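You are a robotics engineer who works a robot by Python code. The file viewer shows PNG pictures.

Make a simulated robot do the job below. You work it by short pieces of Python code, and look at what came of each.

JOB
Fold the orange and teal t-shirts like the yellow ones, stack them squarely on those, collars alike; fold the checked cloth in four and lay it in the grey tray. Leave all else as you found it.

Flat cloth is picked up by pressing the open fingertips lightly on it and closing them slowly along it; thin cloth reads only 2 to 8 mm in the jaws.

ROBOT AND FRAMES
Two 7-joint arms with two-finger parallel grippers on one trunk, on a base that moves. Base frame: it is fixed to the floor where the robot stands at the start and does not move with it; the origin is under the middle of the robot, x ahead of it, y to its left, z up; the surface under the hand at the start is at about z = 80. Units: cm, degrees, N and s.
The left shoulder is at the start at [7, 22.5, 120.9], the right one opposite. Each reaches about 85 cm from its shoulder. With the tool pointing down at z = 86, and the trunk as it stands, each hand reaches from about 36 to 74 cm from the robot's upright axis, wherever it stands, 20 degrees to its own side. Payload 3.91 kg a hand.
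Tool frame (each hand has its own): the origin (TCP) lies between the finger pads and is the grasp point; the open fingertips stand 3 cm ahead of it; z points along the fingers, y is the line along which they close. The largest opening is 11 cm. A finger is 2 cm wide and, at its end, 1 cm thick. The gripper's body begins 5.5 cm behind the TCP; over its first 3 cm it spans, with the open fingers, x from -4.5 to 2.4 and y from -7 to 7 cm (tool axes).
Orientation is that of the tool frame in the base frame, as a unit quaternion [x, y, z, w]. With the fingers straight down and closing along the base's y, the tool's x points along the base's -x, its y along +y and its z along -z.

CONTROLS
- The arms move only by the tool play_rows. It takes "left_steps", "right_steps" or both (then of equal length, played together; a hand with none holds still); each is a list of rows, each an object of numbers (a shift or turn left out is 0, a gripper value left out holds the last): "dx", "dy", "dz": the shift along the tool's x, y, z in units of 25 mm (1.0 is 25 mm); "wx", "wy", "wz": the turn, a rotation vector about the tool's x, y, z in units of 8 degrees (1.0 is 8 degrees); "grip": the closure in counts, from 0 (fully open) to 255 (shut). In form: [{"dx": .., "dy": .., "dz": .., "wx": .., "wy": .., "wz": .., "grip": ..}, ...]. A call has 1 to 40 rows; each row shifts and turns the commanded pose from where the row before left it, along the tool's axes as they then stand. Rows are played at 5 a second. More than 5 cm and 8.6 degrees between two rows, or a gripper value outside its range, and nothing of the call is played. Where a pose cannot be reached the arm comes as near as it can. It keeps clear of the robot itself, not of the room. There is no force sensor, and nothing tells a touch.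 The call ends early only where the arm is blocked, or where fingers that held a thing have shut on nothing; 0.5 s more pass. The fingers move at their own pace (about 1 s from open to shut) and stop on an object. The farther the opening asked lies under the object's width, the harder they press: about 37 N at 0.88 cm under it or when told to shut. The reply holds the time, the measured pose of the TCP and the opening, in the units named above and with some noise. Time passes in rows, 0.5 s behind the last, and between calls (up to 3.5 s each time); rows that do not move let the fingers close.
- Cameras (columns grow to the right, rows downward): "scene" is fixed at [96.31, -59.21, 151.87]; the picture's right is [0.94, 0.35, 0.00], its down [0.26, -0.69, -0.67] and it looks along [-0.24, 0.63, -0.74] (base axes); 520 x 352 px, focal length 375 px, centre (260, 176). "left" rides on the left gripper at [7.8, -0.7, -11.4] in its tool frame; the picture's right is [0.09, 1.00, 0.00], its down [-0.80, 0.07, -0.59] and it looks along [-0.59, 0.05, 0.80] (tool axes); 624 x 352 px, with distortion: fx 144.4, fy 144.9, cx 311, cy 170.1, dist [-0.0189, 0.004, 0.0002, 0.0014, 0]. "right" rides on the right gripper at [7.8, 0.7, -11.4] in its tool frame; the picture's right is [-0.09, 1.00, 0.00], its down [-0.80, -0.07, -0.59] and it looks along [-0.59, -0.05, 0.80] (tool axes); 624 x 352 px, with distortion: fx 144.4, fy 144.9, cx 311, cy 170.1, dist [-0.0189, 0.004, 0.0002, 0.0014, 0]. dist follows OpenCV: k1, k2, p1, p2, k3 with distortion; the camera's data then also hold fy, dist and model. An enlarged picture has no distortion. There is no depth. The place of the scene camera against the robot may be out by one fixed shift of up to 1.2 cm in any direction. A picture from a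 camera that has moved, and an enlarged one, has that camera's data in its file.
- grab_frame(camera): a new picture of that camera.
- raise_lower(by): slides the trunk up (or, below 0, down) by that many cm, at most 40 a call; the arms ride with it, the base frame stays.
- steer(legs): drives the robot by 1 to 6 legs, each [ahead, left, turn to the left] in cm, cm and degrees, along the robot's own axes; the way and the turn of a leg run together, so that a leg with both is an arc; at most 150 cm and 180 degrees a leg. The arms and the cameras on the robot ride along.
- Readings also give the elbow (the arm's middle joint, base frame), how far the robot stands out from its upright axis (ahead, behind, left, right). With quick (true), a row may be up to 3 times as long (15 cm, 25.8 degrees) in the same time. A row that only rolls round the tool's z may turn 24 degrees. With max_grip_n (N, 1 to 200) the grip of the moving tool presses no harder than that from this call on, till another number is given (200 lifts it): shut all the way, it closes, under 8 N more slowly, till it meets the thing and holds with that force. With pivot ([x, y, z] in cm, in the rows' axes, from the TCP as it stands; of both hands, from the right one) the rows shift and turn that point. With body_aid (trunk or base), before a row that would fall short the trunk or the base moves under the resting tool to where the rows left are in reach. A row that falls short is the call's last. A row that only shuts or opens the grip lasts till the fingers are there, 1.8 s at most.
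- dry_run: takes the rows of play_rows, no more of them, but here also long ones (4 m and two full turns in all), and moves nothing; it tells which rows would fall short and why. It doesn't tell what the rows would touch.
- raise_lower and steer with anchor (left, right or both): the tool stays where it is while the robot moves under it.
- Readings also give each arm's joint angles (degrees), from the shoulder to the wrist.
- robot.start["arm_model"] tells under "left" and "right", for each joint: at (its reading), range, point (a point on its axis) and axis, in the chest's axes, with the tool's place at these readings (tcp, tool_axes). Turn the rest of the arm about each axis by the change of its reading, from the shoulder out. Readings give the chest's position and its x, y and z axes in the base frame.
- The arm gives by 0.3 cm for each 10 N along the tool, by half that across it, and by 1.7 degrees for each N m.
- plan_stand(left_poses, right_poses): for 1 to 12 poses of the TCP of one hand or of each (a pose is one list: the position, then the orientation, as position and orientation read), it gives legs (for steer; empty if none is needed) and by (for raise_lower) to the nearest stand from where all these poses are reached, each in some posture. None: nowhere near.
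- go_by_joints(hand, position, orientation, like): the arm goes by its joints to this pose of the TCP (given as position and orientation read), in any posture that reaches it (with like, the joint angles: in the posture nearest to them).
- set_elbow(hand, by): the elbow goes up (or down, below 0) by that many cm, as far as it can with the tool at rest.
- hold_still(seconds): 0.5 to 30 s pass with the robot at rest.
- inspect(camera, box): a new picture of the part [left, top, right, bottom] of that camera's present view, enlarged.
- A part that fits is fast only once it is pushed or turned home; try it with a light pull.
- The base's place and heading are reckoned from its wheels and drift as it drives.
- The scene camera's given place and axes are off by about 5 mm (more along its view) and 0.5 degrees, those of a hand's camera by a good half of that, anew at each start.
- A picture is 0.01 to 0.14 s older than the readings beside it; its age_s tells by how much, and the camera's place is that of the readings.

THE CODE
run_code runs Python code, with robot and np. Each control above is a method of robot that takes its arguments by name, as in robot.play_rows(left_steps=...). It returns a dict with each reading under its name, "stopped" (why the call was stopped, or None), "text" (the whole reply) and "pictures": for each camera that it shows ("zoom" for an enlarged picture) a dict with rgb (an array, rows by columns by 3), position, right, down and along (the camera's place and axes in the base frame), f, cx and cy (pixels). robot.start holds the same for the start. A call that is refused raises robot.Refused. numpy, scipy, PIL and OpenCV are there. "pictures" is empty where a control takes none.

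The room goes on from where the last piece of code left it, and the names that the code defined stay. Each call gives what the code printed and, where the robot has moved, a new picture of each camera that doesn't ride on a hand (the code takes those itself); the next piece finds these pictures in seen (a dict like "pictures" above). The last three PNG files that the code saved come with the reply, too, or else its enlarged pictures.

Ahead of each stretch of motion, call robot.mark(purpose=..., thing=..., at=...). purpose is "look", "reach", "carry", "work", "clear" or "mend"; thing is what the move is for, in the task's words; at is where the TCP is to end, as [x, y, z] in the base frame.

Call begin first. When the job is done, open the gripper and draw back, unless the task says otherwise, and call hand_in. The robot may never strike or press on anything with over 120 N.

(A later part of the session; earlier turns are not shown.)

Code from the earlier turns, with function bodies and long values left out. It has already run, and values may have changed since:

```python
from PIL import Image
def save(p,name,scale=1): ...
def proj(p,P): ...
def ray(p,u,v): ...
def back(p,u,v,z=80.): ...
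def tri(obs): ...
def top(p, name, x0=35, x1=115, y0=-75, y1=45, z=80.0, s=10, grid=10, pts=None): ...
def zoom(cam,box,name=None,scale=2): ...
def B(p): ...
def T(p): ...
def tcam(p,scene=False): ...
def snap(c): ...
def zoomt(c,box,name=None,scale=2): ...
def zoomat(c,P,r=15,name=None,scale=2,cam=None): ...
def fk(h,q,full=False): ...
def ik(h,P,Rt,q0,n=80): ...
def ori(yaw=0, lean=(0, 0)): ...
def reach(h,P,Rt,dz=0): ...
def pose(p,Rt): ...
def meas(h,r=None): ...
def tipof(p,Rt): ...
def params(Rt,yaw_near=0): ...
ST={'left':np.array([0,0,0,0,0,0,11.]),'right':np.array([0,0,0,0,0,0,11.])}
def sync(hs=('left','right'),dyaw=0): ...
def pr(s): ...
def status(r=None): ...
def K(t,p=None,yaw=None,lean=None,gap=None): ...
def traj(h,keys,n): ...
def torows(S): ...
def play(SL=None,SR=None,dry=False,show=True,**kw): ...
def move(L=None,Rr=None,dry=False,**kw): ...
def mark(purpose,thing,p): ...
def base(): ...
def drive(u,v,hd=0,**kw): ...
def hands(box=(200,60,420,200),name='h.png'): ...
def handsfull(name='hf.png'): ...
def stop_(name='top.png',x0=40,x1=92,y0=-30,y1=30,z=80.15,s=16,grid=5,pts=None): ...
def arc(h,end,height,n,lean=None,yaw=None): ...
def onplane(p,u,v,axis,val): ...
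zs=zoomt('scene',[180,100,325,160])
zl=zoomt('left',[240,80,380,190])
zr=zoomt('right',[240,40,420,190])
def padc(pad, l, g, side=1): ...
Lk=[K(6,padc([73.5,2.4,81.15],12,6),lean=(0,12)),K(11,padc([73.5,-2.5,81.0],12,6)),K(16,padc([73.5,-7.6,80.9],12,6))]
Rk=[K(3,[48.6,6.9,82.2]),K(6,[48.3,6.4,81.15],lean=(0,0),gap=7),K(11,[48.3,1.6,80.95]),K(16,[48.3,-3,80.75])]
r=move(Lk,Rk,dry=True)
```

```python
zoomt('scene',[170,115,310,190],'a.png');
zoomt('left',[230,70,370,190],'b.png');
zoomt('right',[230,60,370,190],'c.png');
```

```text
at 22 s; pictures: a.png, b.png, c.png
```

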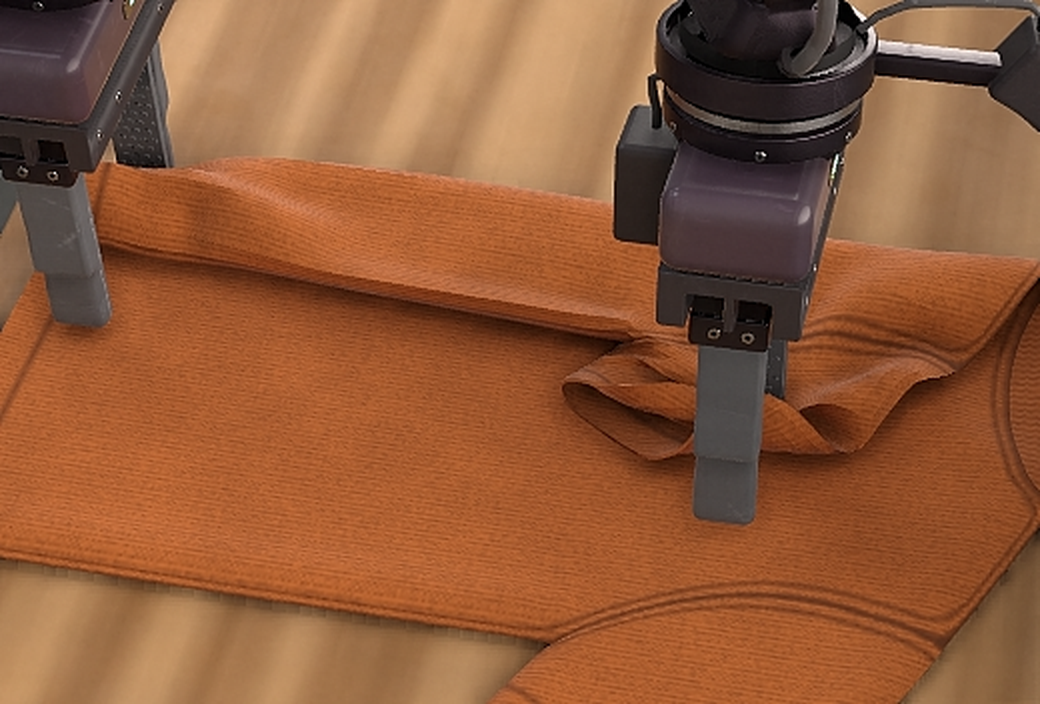

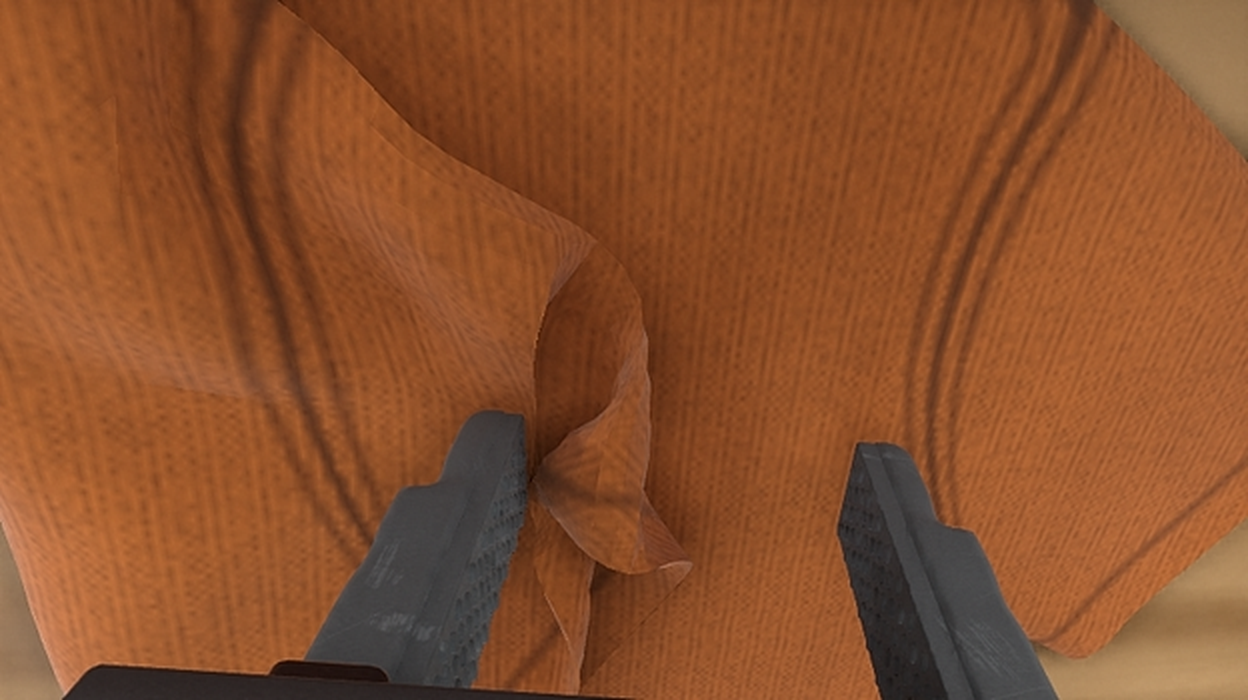

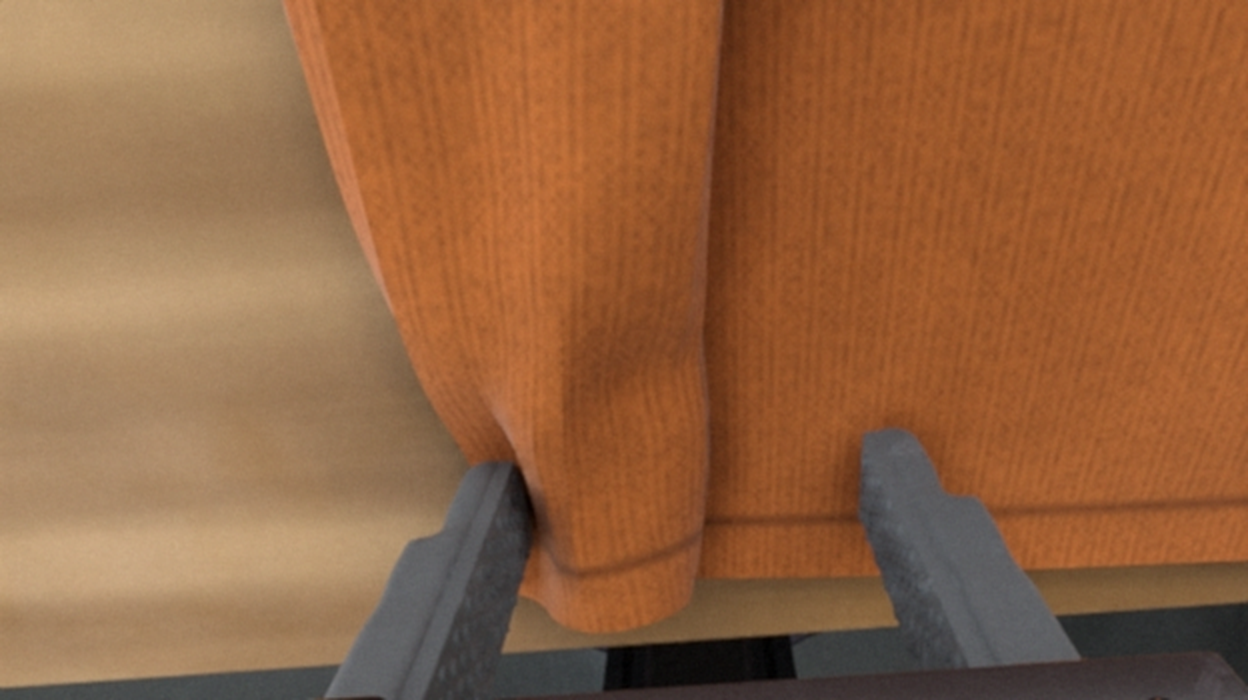

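```python
zl0=zoomt('left',[230,70,370,190]); zr0=zoomt('right',[230,60,370,190])
mark('mend','orange t-shirt',[73.5,-8,88])
move([K(2,[73.5,-10,82.8]),K(6,[73.5,-8,85.5],lean=(0,12))],[K(2,[48.3,-2.2,82]),K(6,[48.3,-2,84.5])])
zs=zoomt('scene',[170,115,310,190],'a.png');
zl,zr=hands((240,80,380,190),'b.png')
stop_();
```

```text
t 24.2 stopped None base [19.02, 2.7, 11.6] chest z 120.84
  left tip [73.43 -8.01 85.45] ang [-180.2    0.    11.8] gap 6.01 | cmd [  73.5   -8.    85.5 -180.     0.    12.     6. ] q [94.3, 1.0, -111.1, 65.4, -61.2, 17.0, -22.0]
  right tip [48.39 -2.   84.5 ] ang [180.1  -0.1   0. ] gap 7.02 | cmd [ 48.3  -2.   84.5 180.    0.    0.    7. ] q [101.0, 10.1, -113.5, 122.9, -66.2, -2.6, 20.3]
at 24 s; pictures: scene, a.png, b.png, top.png
```

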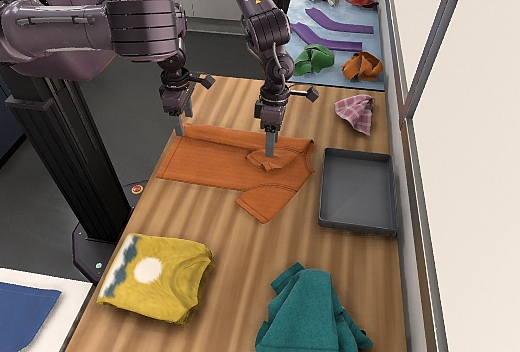

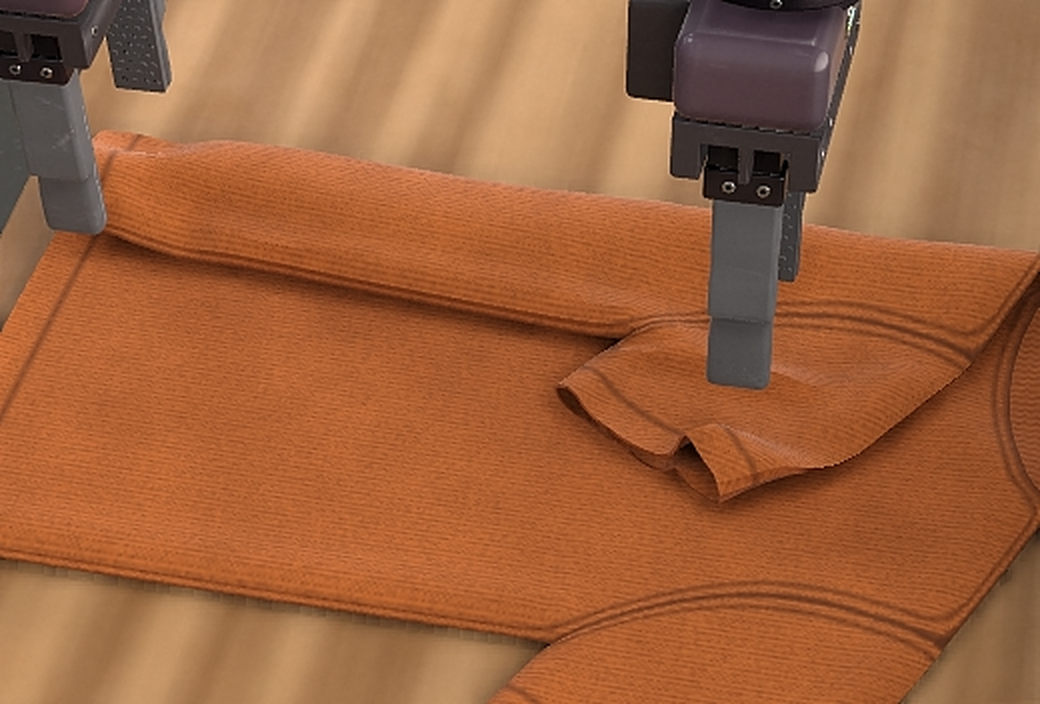

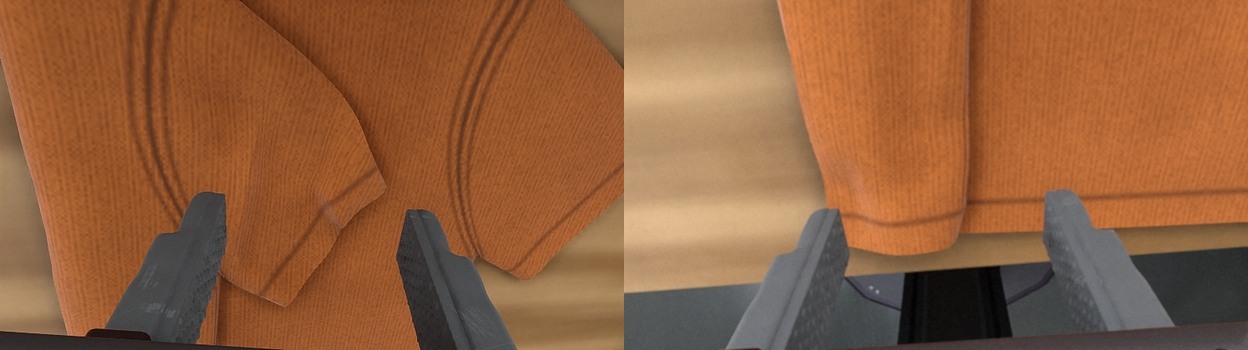

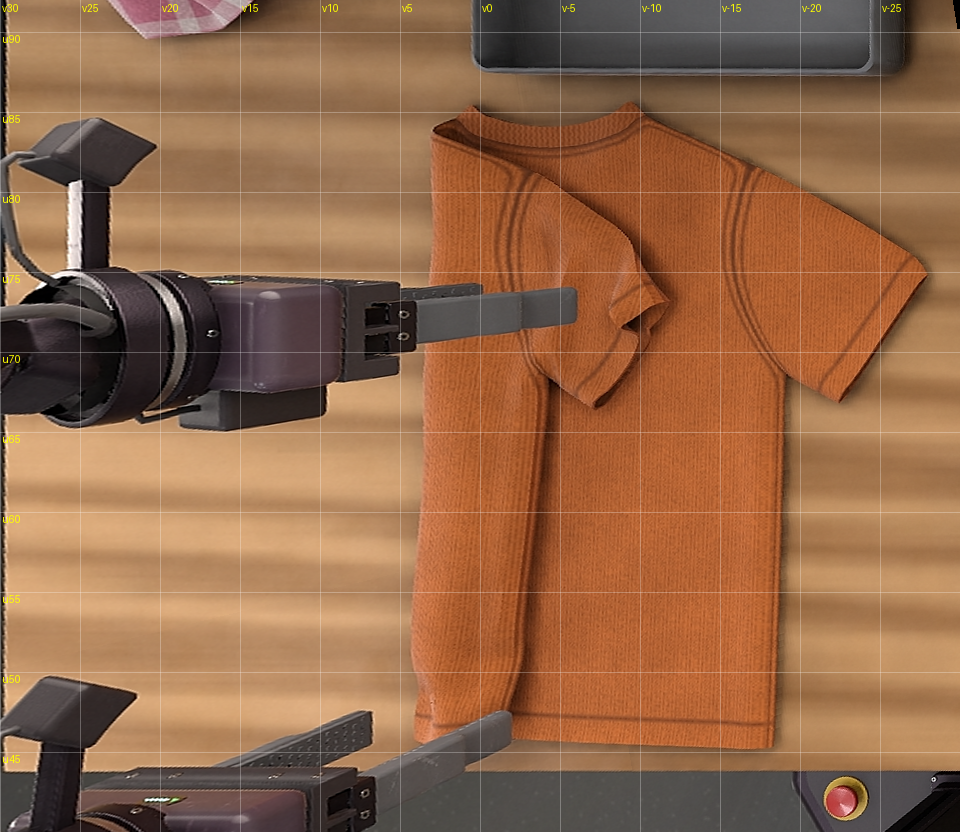

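```python
stop_('a.png',x0=42,x1=70,y0=-57,y1=-31,z=83.0,s=30,grid=2);
a=top(zl,None,x0=64,x1=86,y0=-20,y1=8,s=20,grid=2,z=80.6); b=top(zr,None,x0=40,x1=62,y0=-20,y1=8,s=20,grid=2,z=80.6)
Image.fromarray(np.hstack([np.array(a),np.array(b)])).save('b.png')
```

```text
at 24 s; pictures: a.png, b.png
```

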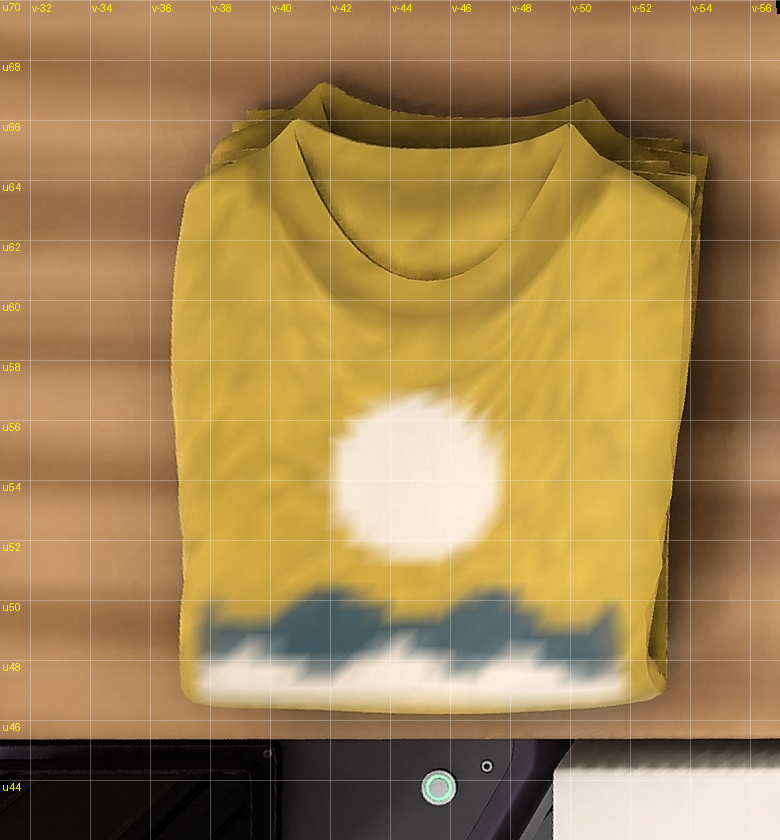

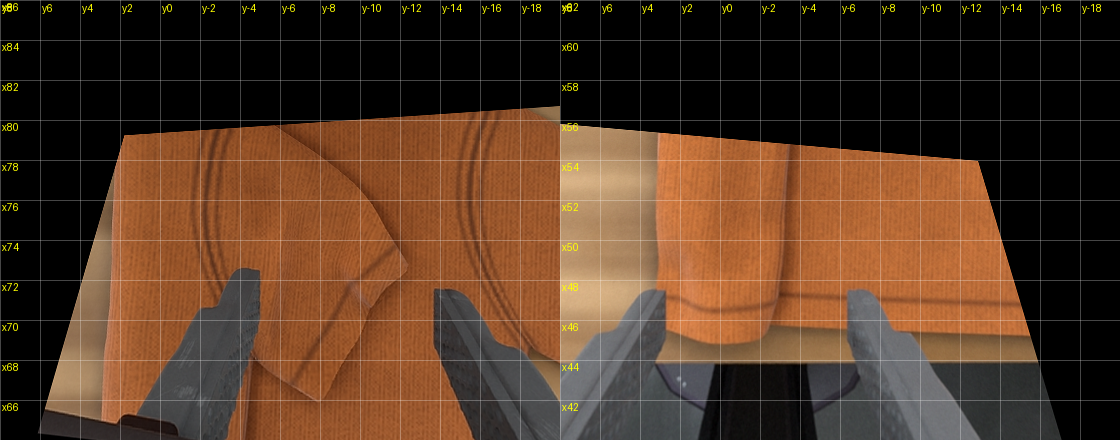

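```python
Lk=[K(5,[77.5,-6.5,82],lean=(-8,-1.3),gap=7.8),K(9,[77.5,-6.5,80.12]),K(11,[77.5,-6.5,80.12])]
Rk=[K(5,[53,-6.1,82],lean=(0,-1.3),gap=7.7),K(9,[53,-6.1,80.02]),K(11,[53,-6.1,80.02])]
r=move(Lk,Rk,dry=True)
if 'every row' in r['text']:
    mark('mend','orange t-shirt',[77,-5,83])
    move(Lk,Rk)
    hands((200,60,420,190),'a.png')
    SL=np.tile(ST['left'],(10,1));SR=np.tile(ST['right'],(10,1))
    dg=np.r_[np.linspace(0,3,9),3]; sh=np.r_[0,np.linspace(0,1.5,9)]*0.5+dg/4
    for S in(SL,SR): S[:,6]+=dg; S[:,1]+=sh
    play(SL,SR)
    hands((200,60,420,190),'b.png'); stop_();
```

```text
left rows 11 max step 1.45 max turn 3.1
right rows 11 max step 1.96 max turn 0.26
every row is in reach
t 26.4 stopped None base [19.02, 2.7, 11.6] chest z 121.07
  left tip [77.45 -6.59 80.45] ang [-180.3   -8.3   -1.2] gap 7.8 | cmd [  77.5    -6.5    80.12 -180.     -8.     -1.3     7.8 ] q [89.7, -13.4, -122.2, 47.1, -62.5, 12.8, -24.5]
  right tip [53.02 -6.08 80.33] ang [180.1  -0.2  -1.2] gap 7.72 | cmd [ 53.    -6.1   80.02 180.     0.    -1.3    7.7 ] q [98.0, 18.5, -121.8, 117.2, -59.4, -6.4, 5.0]
t 28.7 stopped None base [19.02, 2.7, 11.5] chest z 121.05
  left tip [77.44 -5.33 80.45] ang [-180.3   -8.3   -1. ] gap 10.8 | cmd [  77.5    -5.     80.12 -180.     -8.     -1.3    10.8 ] q [90.5, -10.1, -121.4, 51.1, -62.0, 11.4, -24.1]
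  right tip [53.08 -4.69 80.33] ang [180.1  -0.4  -1. ] gap 10.69 | cmd [ 53.    -4.6   80.02 180.     0.    -1.3   10.7 ] q [97.4, 15.7, -120.6, 115.5, -60.2, -6.1, 6.5]
at 29 s; pictures: scene, a.png, b.png, top.png
```

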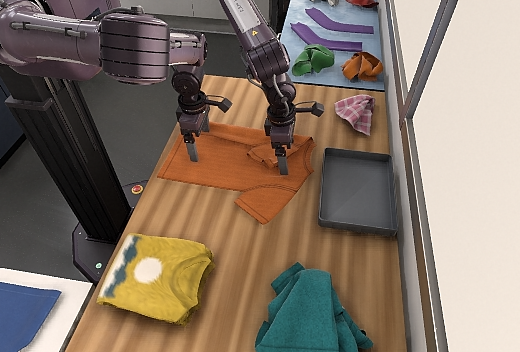

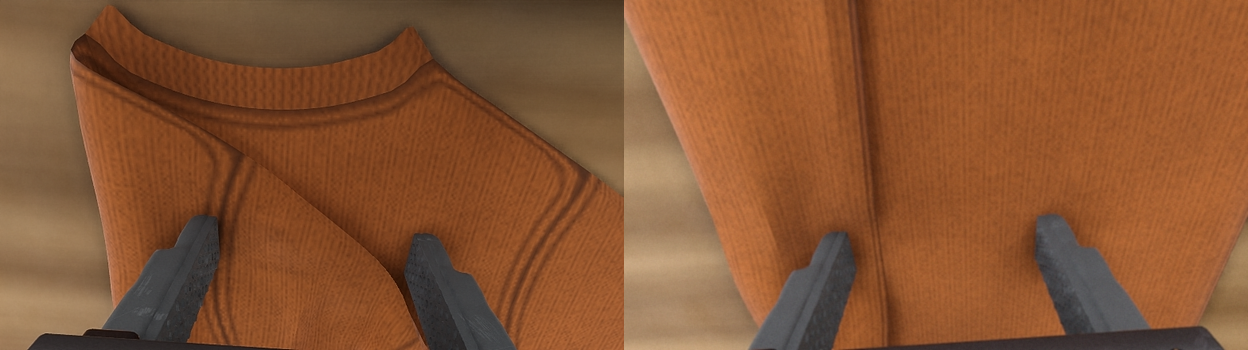

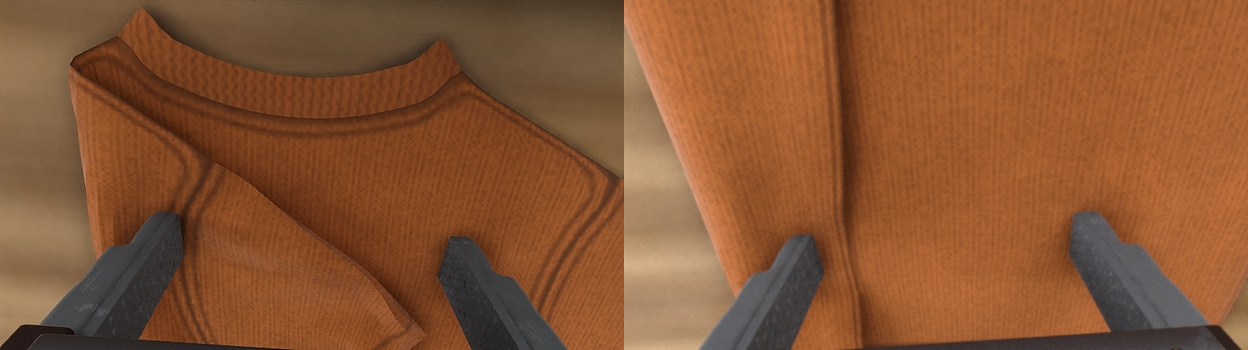

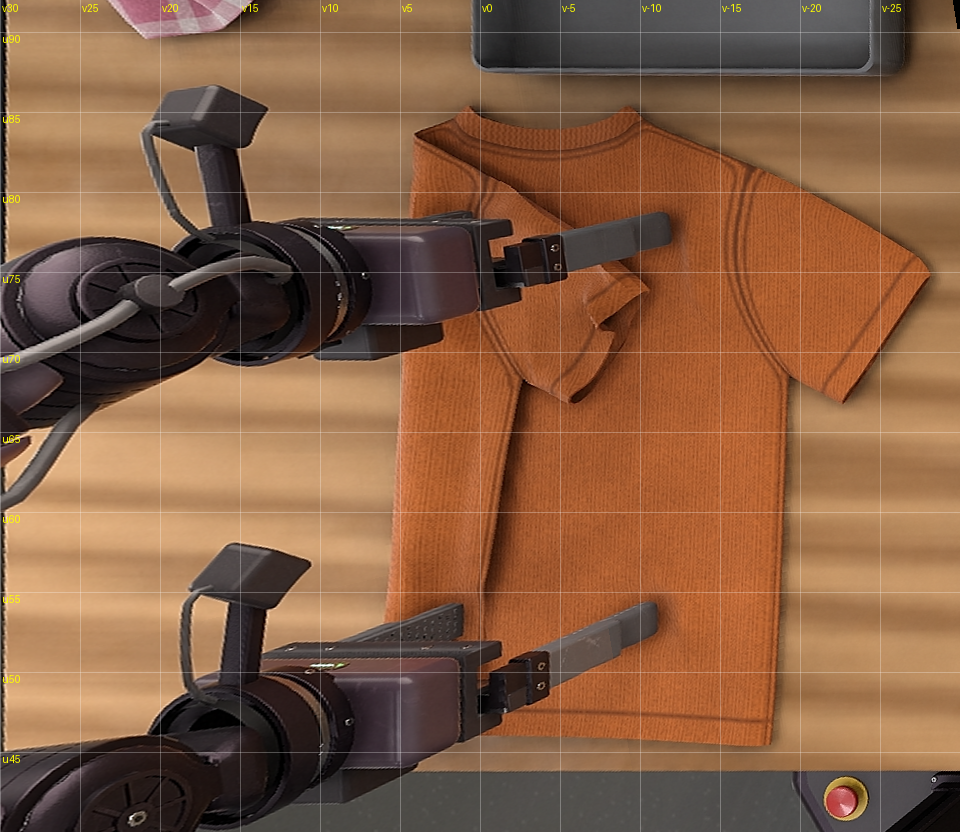

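```python
nrm=np.array([0.543,0.84])
cR=np.array([73.3,-27.0])+nrm*1.0
Lk=[K(3,[77.3,-4.8,83]),K(8,[69,3,88]),K(14,[53,1,88],lean=(0,0)),K(22,[49,-17.3,82.3]),K(3,gap=10.8),K(14,gap=2.5)]
Rk=[K(3,[53,-4.8,83]),K(8,[55,-21,88]),K(14,[68,-27,87],lean=(0,0)),K(22,[cR[0],cR[1],82.3],yaw=147),K(3,gap=10.7),K(14,gap=2.5)]
r=move(Lk,Rk,dry=True)
if 'every row' in r['text']:
    mark('reach','orange t-shirt',[cR[0],cR[1],85.3])
    move(Lk,Rk)
    a,b=hands()
    x=top(a,None,x0=40,x1=60,y0=-28,y1=-8,s=25,grid=2,z=80.15); y=top(b,None,x0=64,x1=84,y0=-36,y1=-16,s=25,grid=2,z=80.15)
    Image.fromarray(np.hstack([np.array(x),np.array(y)])).save('a.png')
```

```text
left rows 22 max step 3.48 max turn 0.58
right rows 22 max step 4.58 max turn 1.5
every row is in reach
t 34.1 stopped None base [19.02, 2.7, 11.6] chest z 120.94
  left tip [ 48.89 -17.19  82.18] ang [-180.3   -0.3    0. ] gap 2.5 | cmd [  49.   -17.3   82.3 -180.     0.     0.     2.5] q [92.9, -20.5, -109.6, 87.5, -69.6, 3.1, 17.7]
  right tip [ 73.92 -26.14  82.44] ang [147.1   0.2  -0.1] gap 2.5 | cmd [ 73.84 -26.16  82.3  147.     0.     0.     2.5 ] q [101.1, 35.7, -126.1, 81.6, -61.8, 13.0, -10.7]
at 34 s; pictures: scene, h.png, a.png
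```

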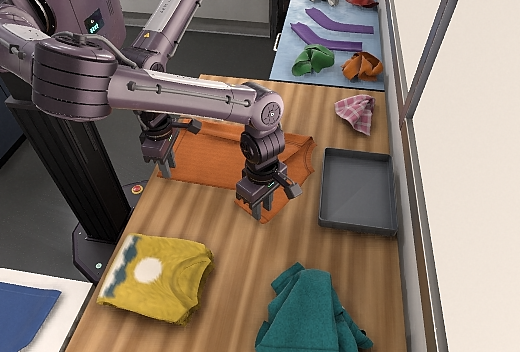

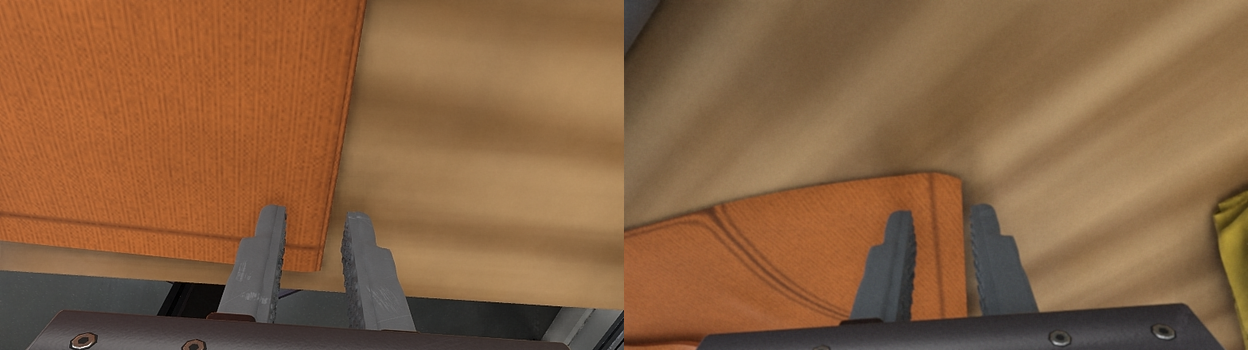

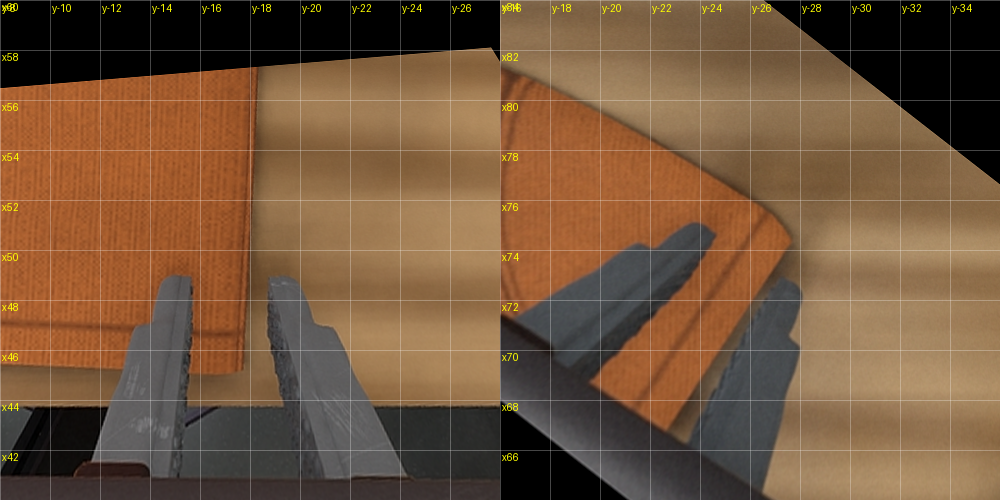

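```python
def pinch(dirs,g1=0,step=0.4,keep=0.22,extra=2,**kw):
    # dirs: hand -> horizontal unit vector toward the finger that stays put (or zero)
    n=int(np.ceil(max(ST[h][6]-g1 for h in dirs)/step)); out={}
    for h,d in dirs.items():
        g0=ST[h][6]; S=np.tile(ST[h],(n+1+extra,1))
        nh=int(np.ceil((g0-g1)/step))
        g=np.r_[np.full(n-nh,g0),np.linspace(g0,g1,nh+1),np.full(extra,g1)]
        sh=np.minimum((g0-g)/2,g0/2-keep); sh=np.r_[0,sh[:-1]]
        S[:,6]=g; d=np.array(d,float); S[:,:len(d)]+=np.outer(sh,d); out[h]=S
    return play(out.get('left'),out.get('right'),**kw)
sync()
cR=np.array([73.35,-25.8])
mark('reach','orange t-shirt',[cR[0],cR[1],83])
move([K(3,[48.8,-16.85,80.6],yaw=-180,lean=(0,-2)),K(5,[48.8,-16.85,79.95])],[K(3,[*cR,80.6],yaw=147,lean=tuple(-2*nrm)),K(5,[*cR,79.95])],show=False)
mark('work','orange t-shirt',[cR[0]+.5,cR[1]+.9,83])
pinch({'left':(0,1),'right':nrm})
a,b=hands((250,110,370,180))
```

```text
t 42.6 stopped None base [19.02, 2.7, 11.5] chest z 120.83
  left tip [ 48.78 -15.98  80.17] ang [-179.8    0.2   -1.9] gap 0.23 | cmd [  48.8   -15.82   79.95 -180.      0.     -2.      0.  ] q [84.7, -18.7, -107.2, 84.5, -75.8, -3.1, 13.7]
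  right tip [ 73.93 -25.04  80.21] ang [147.   -1.3  -1.7] gap 0.23 | cmd [ 73.91 -24.93  79.95 147.    -1.09  -1.68   0.  ] q [98.0, 35.6, -125.4, 81.3, -58.3, 10.8, -10.0]
at 43 s; pictures: scene, h.png
```

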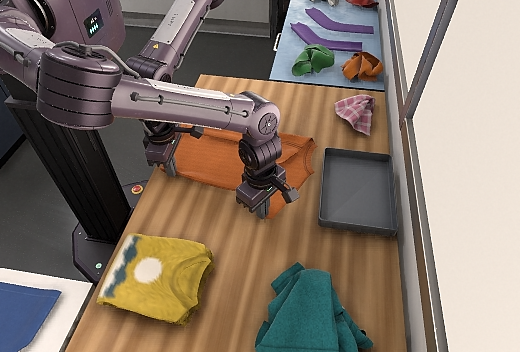

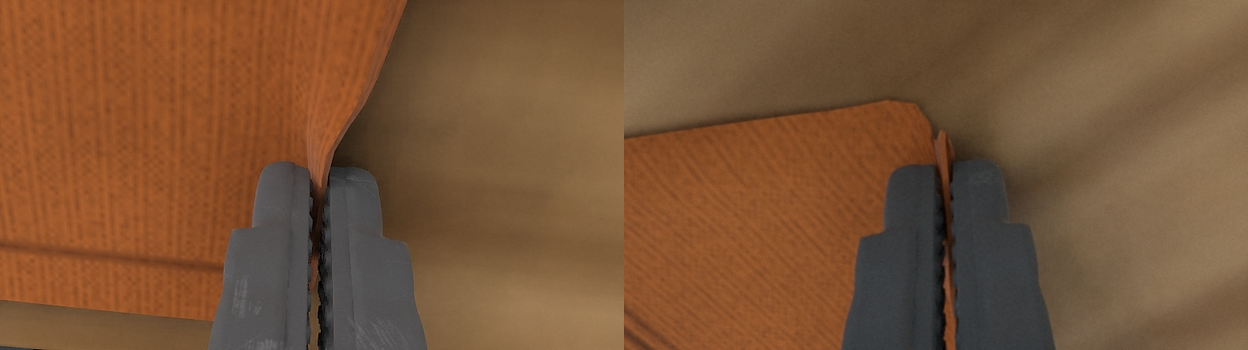

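```python
SL=arc('left',[49.1,-7.4,81.4],3.3,18,lean=(0,45)); SR=arc('right',[74.8,-0.7,82.0],9.8,18,lean=(-8,14),yaw=200)
r=play(SL,SR,dry=True)
if 'every row' in r['text']:
    mark('work','orange t-shirt',[74.4,0,85])
    play(SL,SR)
    hands((200,40,420,190)); stop_();
```

```text
left rows 18 max step 1.08 max turn 3.26
right rows 18 max step 2.71 max turn 3.87
every row is in reach
t 47.4 stopped None base [19.02, 2.7, 11.6] chest z 120.87
  left tip [49.04 -7.45 81.47] ang [-179.6    0.    45. ] gap 0.23 | cmd [  49.1   -7.4   81.4 -180.     0.    45.     0. ] q [69.7, 42.1, -110.8, 122.5, -22.7, -13.1, -30.8]
  right tip [74.85 -0.71 81.95] ang [199.8  -8.2  13.9] gap 0.23 | cmd [ 74.8  -0.7  82.  200.   -8.   14.    0. ] q [96.6, -13.5, -128.7, 58.2, -69.2, 13.9, -36.7]
at 48 s; pictures: scene, h.png, top.png
```

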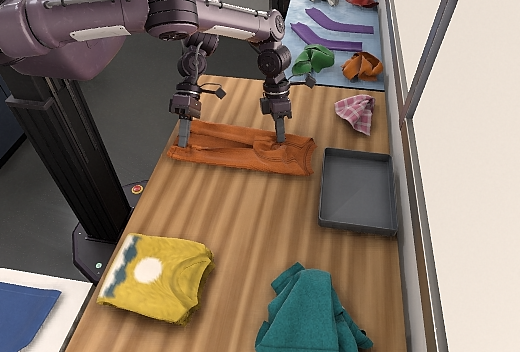

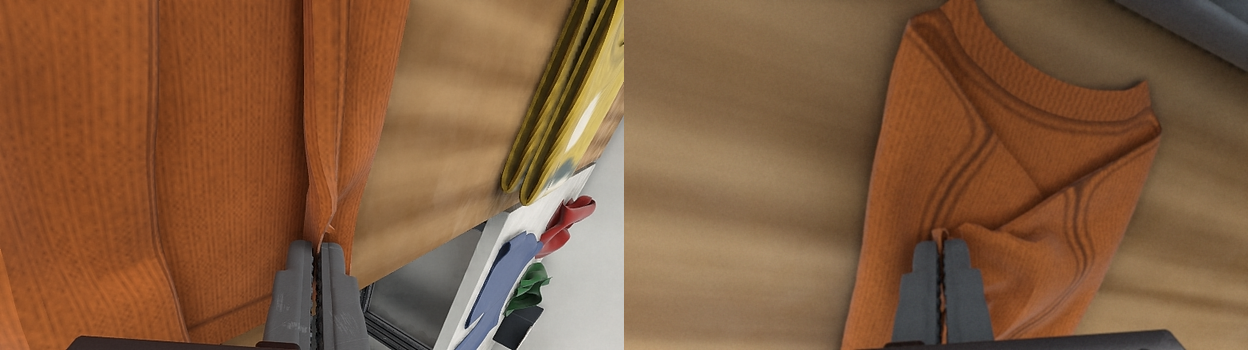

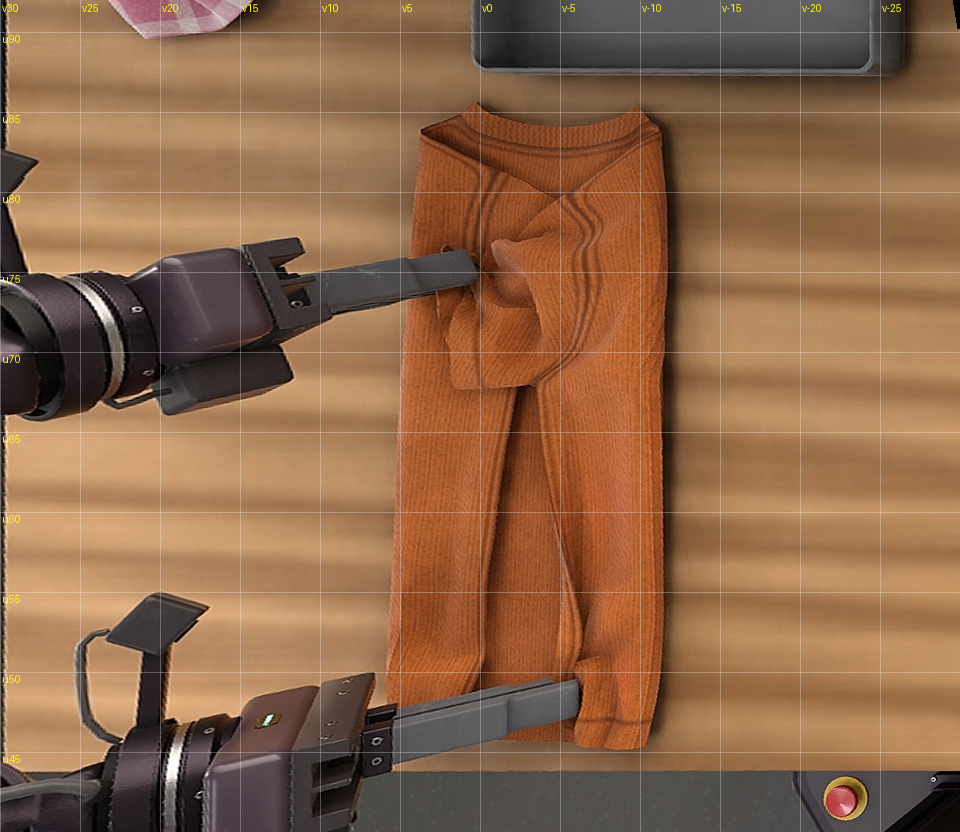

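```python
zoomt('scene',[235,120,325,185],'a.png');
zoomt('right',[260,80,400,190],'b.png');
zoomt('left',[260,80,400,190],'c.png');
```

```text
at 48 s; pictures: a.png, b.png, c.png
```

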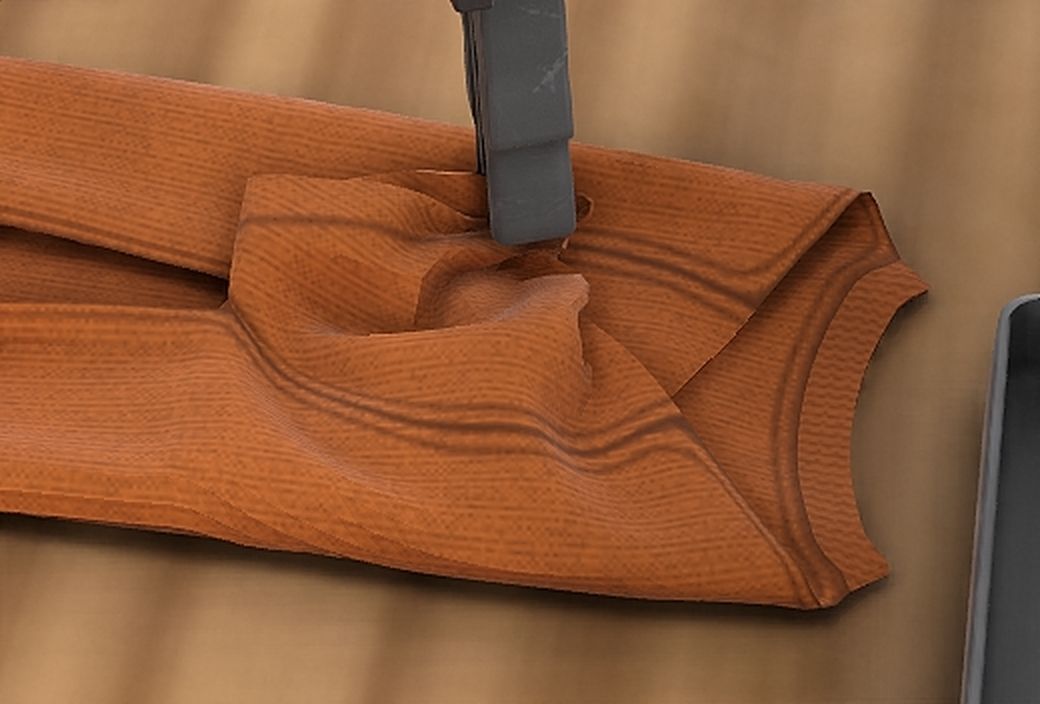

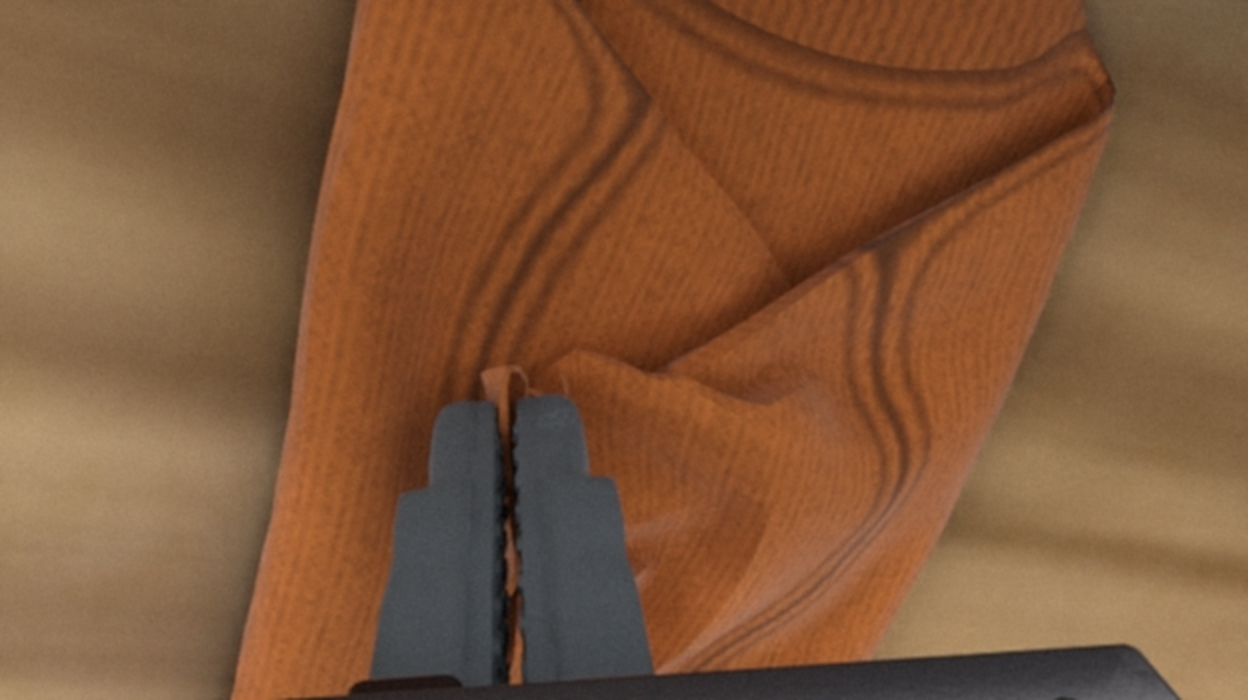

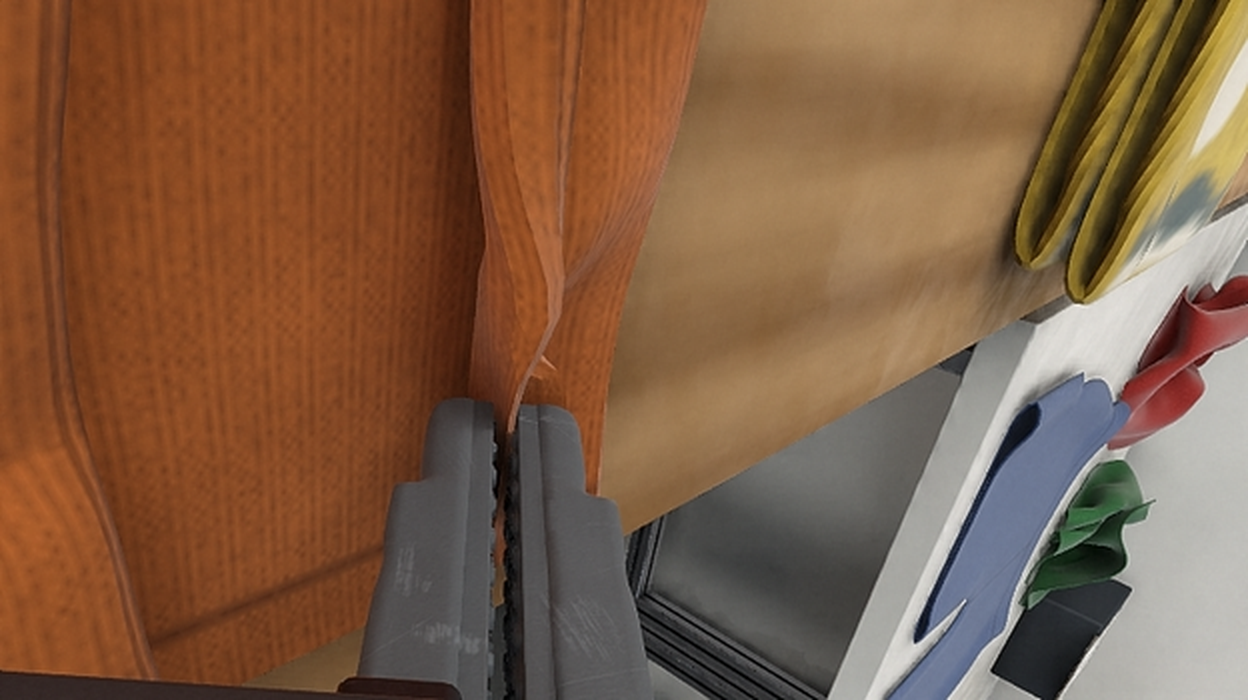

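```python
Rk=[K(3,[74.8,-3,86.5]),K(6,[74.8,-9,90.3]),K(9,[74.8,-15.5,89.3],lean=(-8,0),yaw=180),K(12,[74.8,-11,86.5]),K(15,[74.9,-5,84.2]),K(18,[75,-1.0,82.5],lean=(-8,18),yaw=192)]
r=move(None,Rk,dry=True)
if 'every row' in r['text']:
    mark('mend','orange t-shirt',[74.4,0,85])
    move(None,Rk)
    hands((200,40,420,190)); stop_();
```

```text
right rows 18 max step 2.77 max turn 2.8
every row is in reach
t 51.8 stopped None base [19.02, 2.7, 11.6] chest z 120.77
  left tip [49.07 -7.45 81.43] ang [-179.8    0.2   45. ] gap 0.23 | cmd [  49.1   -7.4   81.4 -180.     0.    45.     0. ] q [69.8, 42.1, -110.8, 122.5, -22.8, -13.1, -30.7]
  right tip [75.11 -1.02 82.41] ang [191.8  -8.5  18. ] gap 0.23 | cmd [ 75.   -1.   82.5 192.   -8.   18.    0. ] q [94.5, -16.9, -128.0, 51.9, -75.0, 12.8, -32.2]
at 52 s; pictures: scene, h.png, top.png
```

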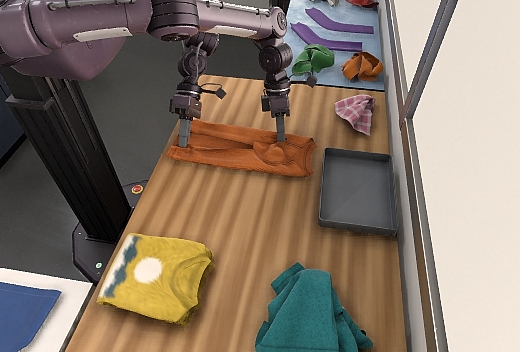

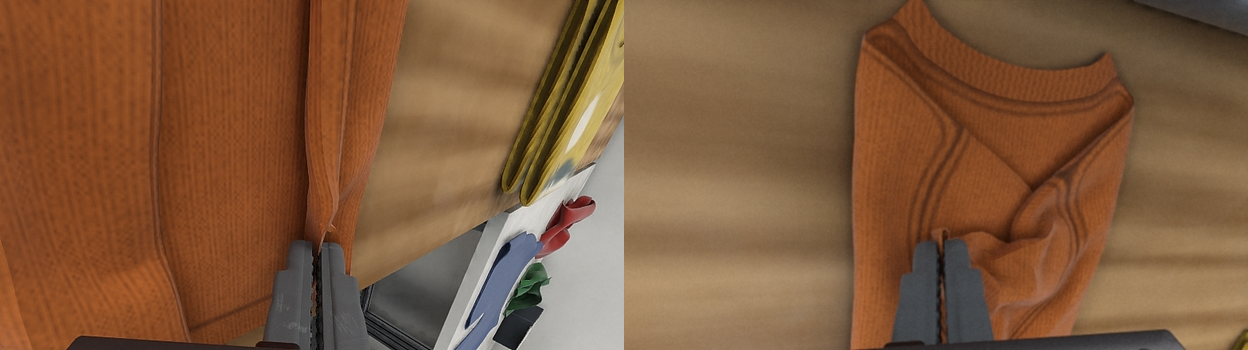

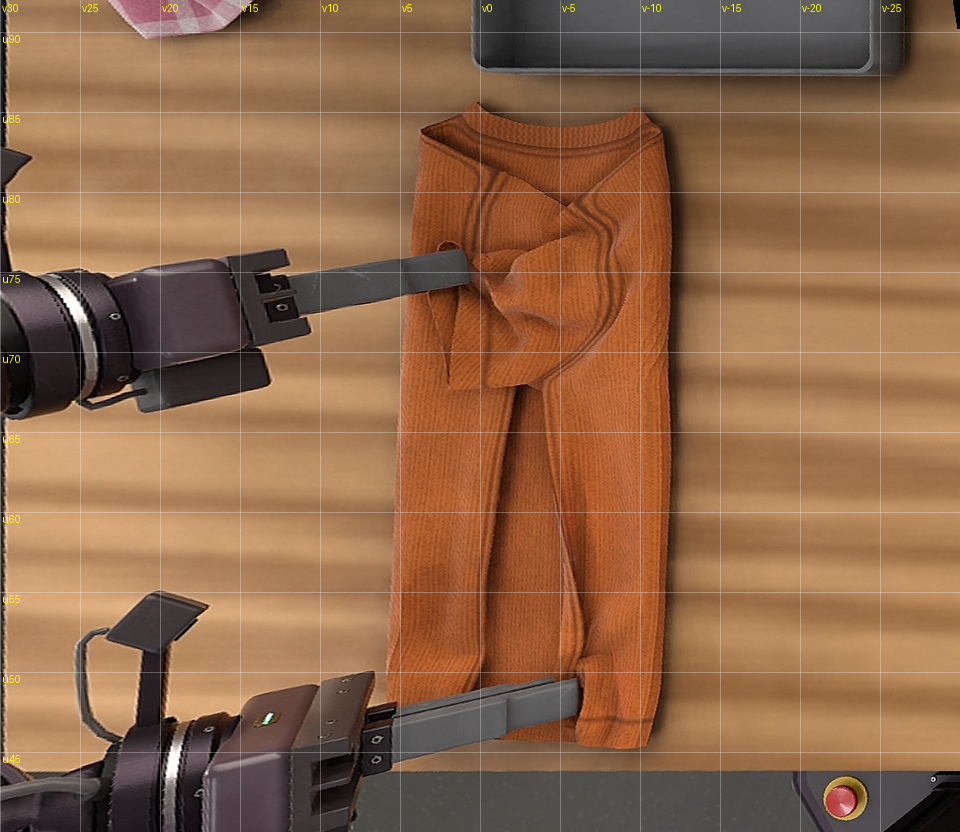

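```python
mark('clear','orange t-shirt',[73,3,90])
move([K(3,[49.1,-7.3,81.4],gap=0),K(6,[49.1,-8.0,82.3],gap=2.6),K(9,[49.1,-4,84.5]),K(14,[48,2,87],lean=(0,20))],
     [K(3,[75,0.7,82.3],gap=0),K(6,[75,1.4,82.6],gap=3),K(9,[74.6,3,85]),K(14,[70,-2,90],lean=(-8,5))])
hands((200,40,420,190)); stop_();
```

```text
t 55.1 stopped None base [19.02, 2.7, 11.6] chest z 120.94
  left tip [48.03  1.94 87.08] ang [-179.7    0.1   19.8] gap 2.61 | cmd [  48.     2.    87.  -180.     0.    20.     2.6] q [91.0, 40.7, -106.2, 135.9, -58.5, -11.2, 0.3]
  right tip [69.99 -2.04 89.94] ang [191.8  -8.4   5.1] gap 3.04 | cmd [ 70.  -2.  90. 192.  -8.   5.   3.] q [108.8, 4.9, -117.7, 88.3, -68.7, 10.3, -19.6]
at 55 s; pictures: scene, h.png, top.png
```

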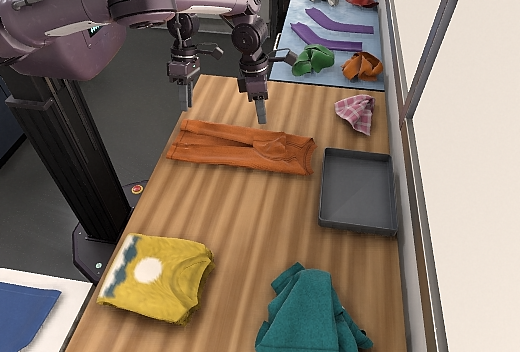

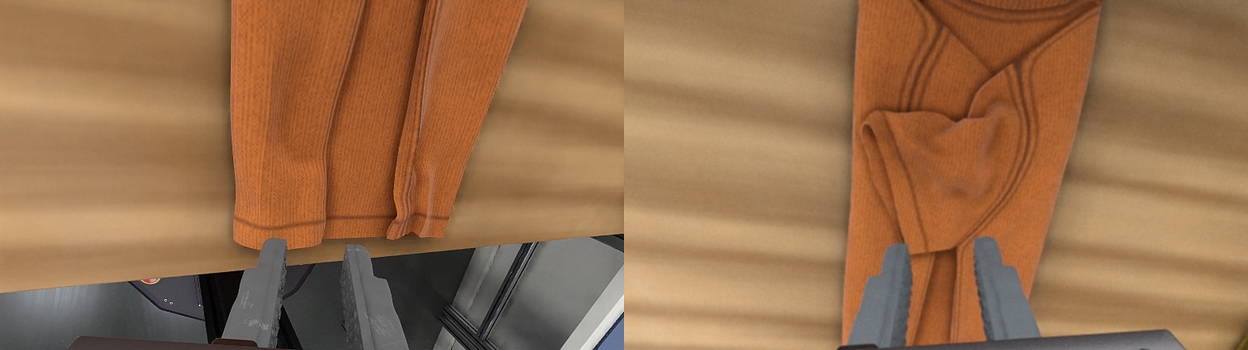

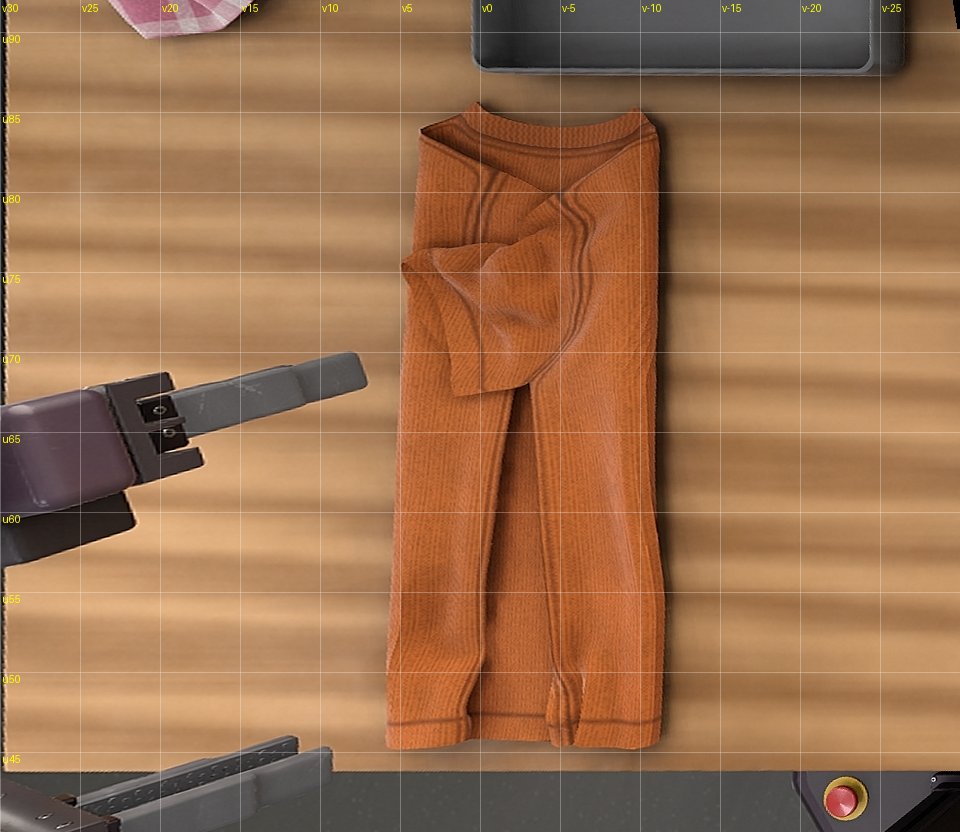

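```python
sync()
Rk=[K(6,[79.3,-4.2,82.6],yaw=180,lean=(-4,0),gap=7),K(10,[79.3,-4.2,80.2]),K(11,[79.3,-4.2,80.2])]
Lk=[K(11,[46.3,4.5,85],yaw=-100,lean=(0,6),gap=3.2)]
r=move(Lk,Rk,dry=True)
if 'every row' in r['text']:
    mark('mend','orange t-shirt',[79,-5.5,83.3])
    move(Lk,Rk,show=False)
    SR=np.tile(ST['right'],(10,1))
    dg=np.r_[np.linspace(0,2.8,9),2.8]; sh=np.r_[0,np.linspace(0,1.4,9)]*0.5+dg/4
    SR[:,6]+=dg; SR[:,1]-=sh
    play(None,SR)
    hands((200,40,420,190)); stop_();
```

```text
left rows 11 max step 0.46 max turn 7.35
right rows 11 max step 2.87 max turn 2.3
every row is in reach
t 60.4 stopped None base [19.02, 2.7, 11.6] chest z 120.53
  left tip [46.23  4.54 85.  ] ang [-100.2   -0.     5.9] gap 3.24 | cmd [  46.3    4.5   85.  -100.     0.     6.     3.2] q [90.8, 28.9, -105.9, 134.5, -72.5, -12.0, 92.9]
  right tip [79.37 -5.4  80.46] ang [180.2  -4.2  -0.2] gap 9.71 | cmd [ 79.3  -5.6  80.2 180.   -4.    0.    9.8] q [93.6, 1.9, -124.4, 56.8, -59.6, 17.5, -30.1]
at 61 s; pictures: scene, h.png, top.png
```

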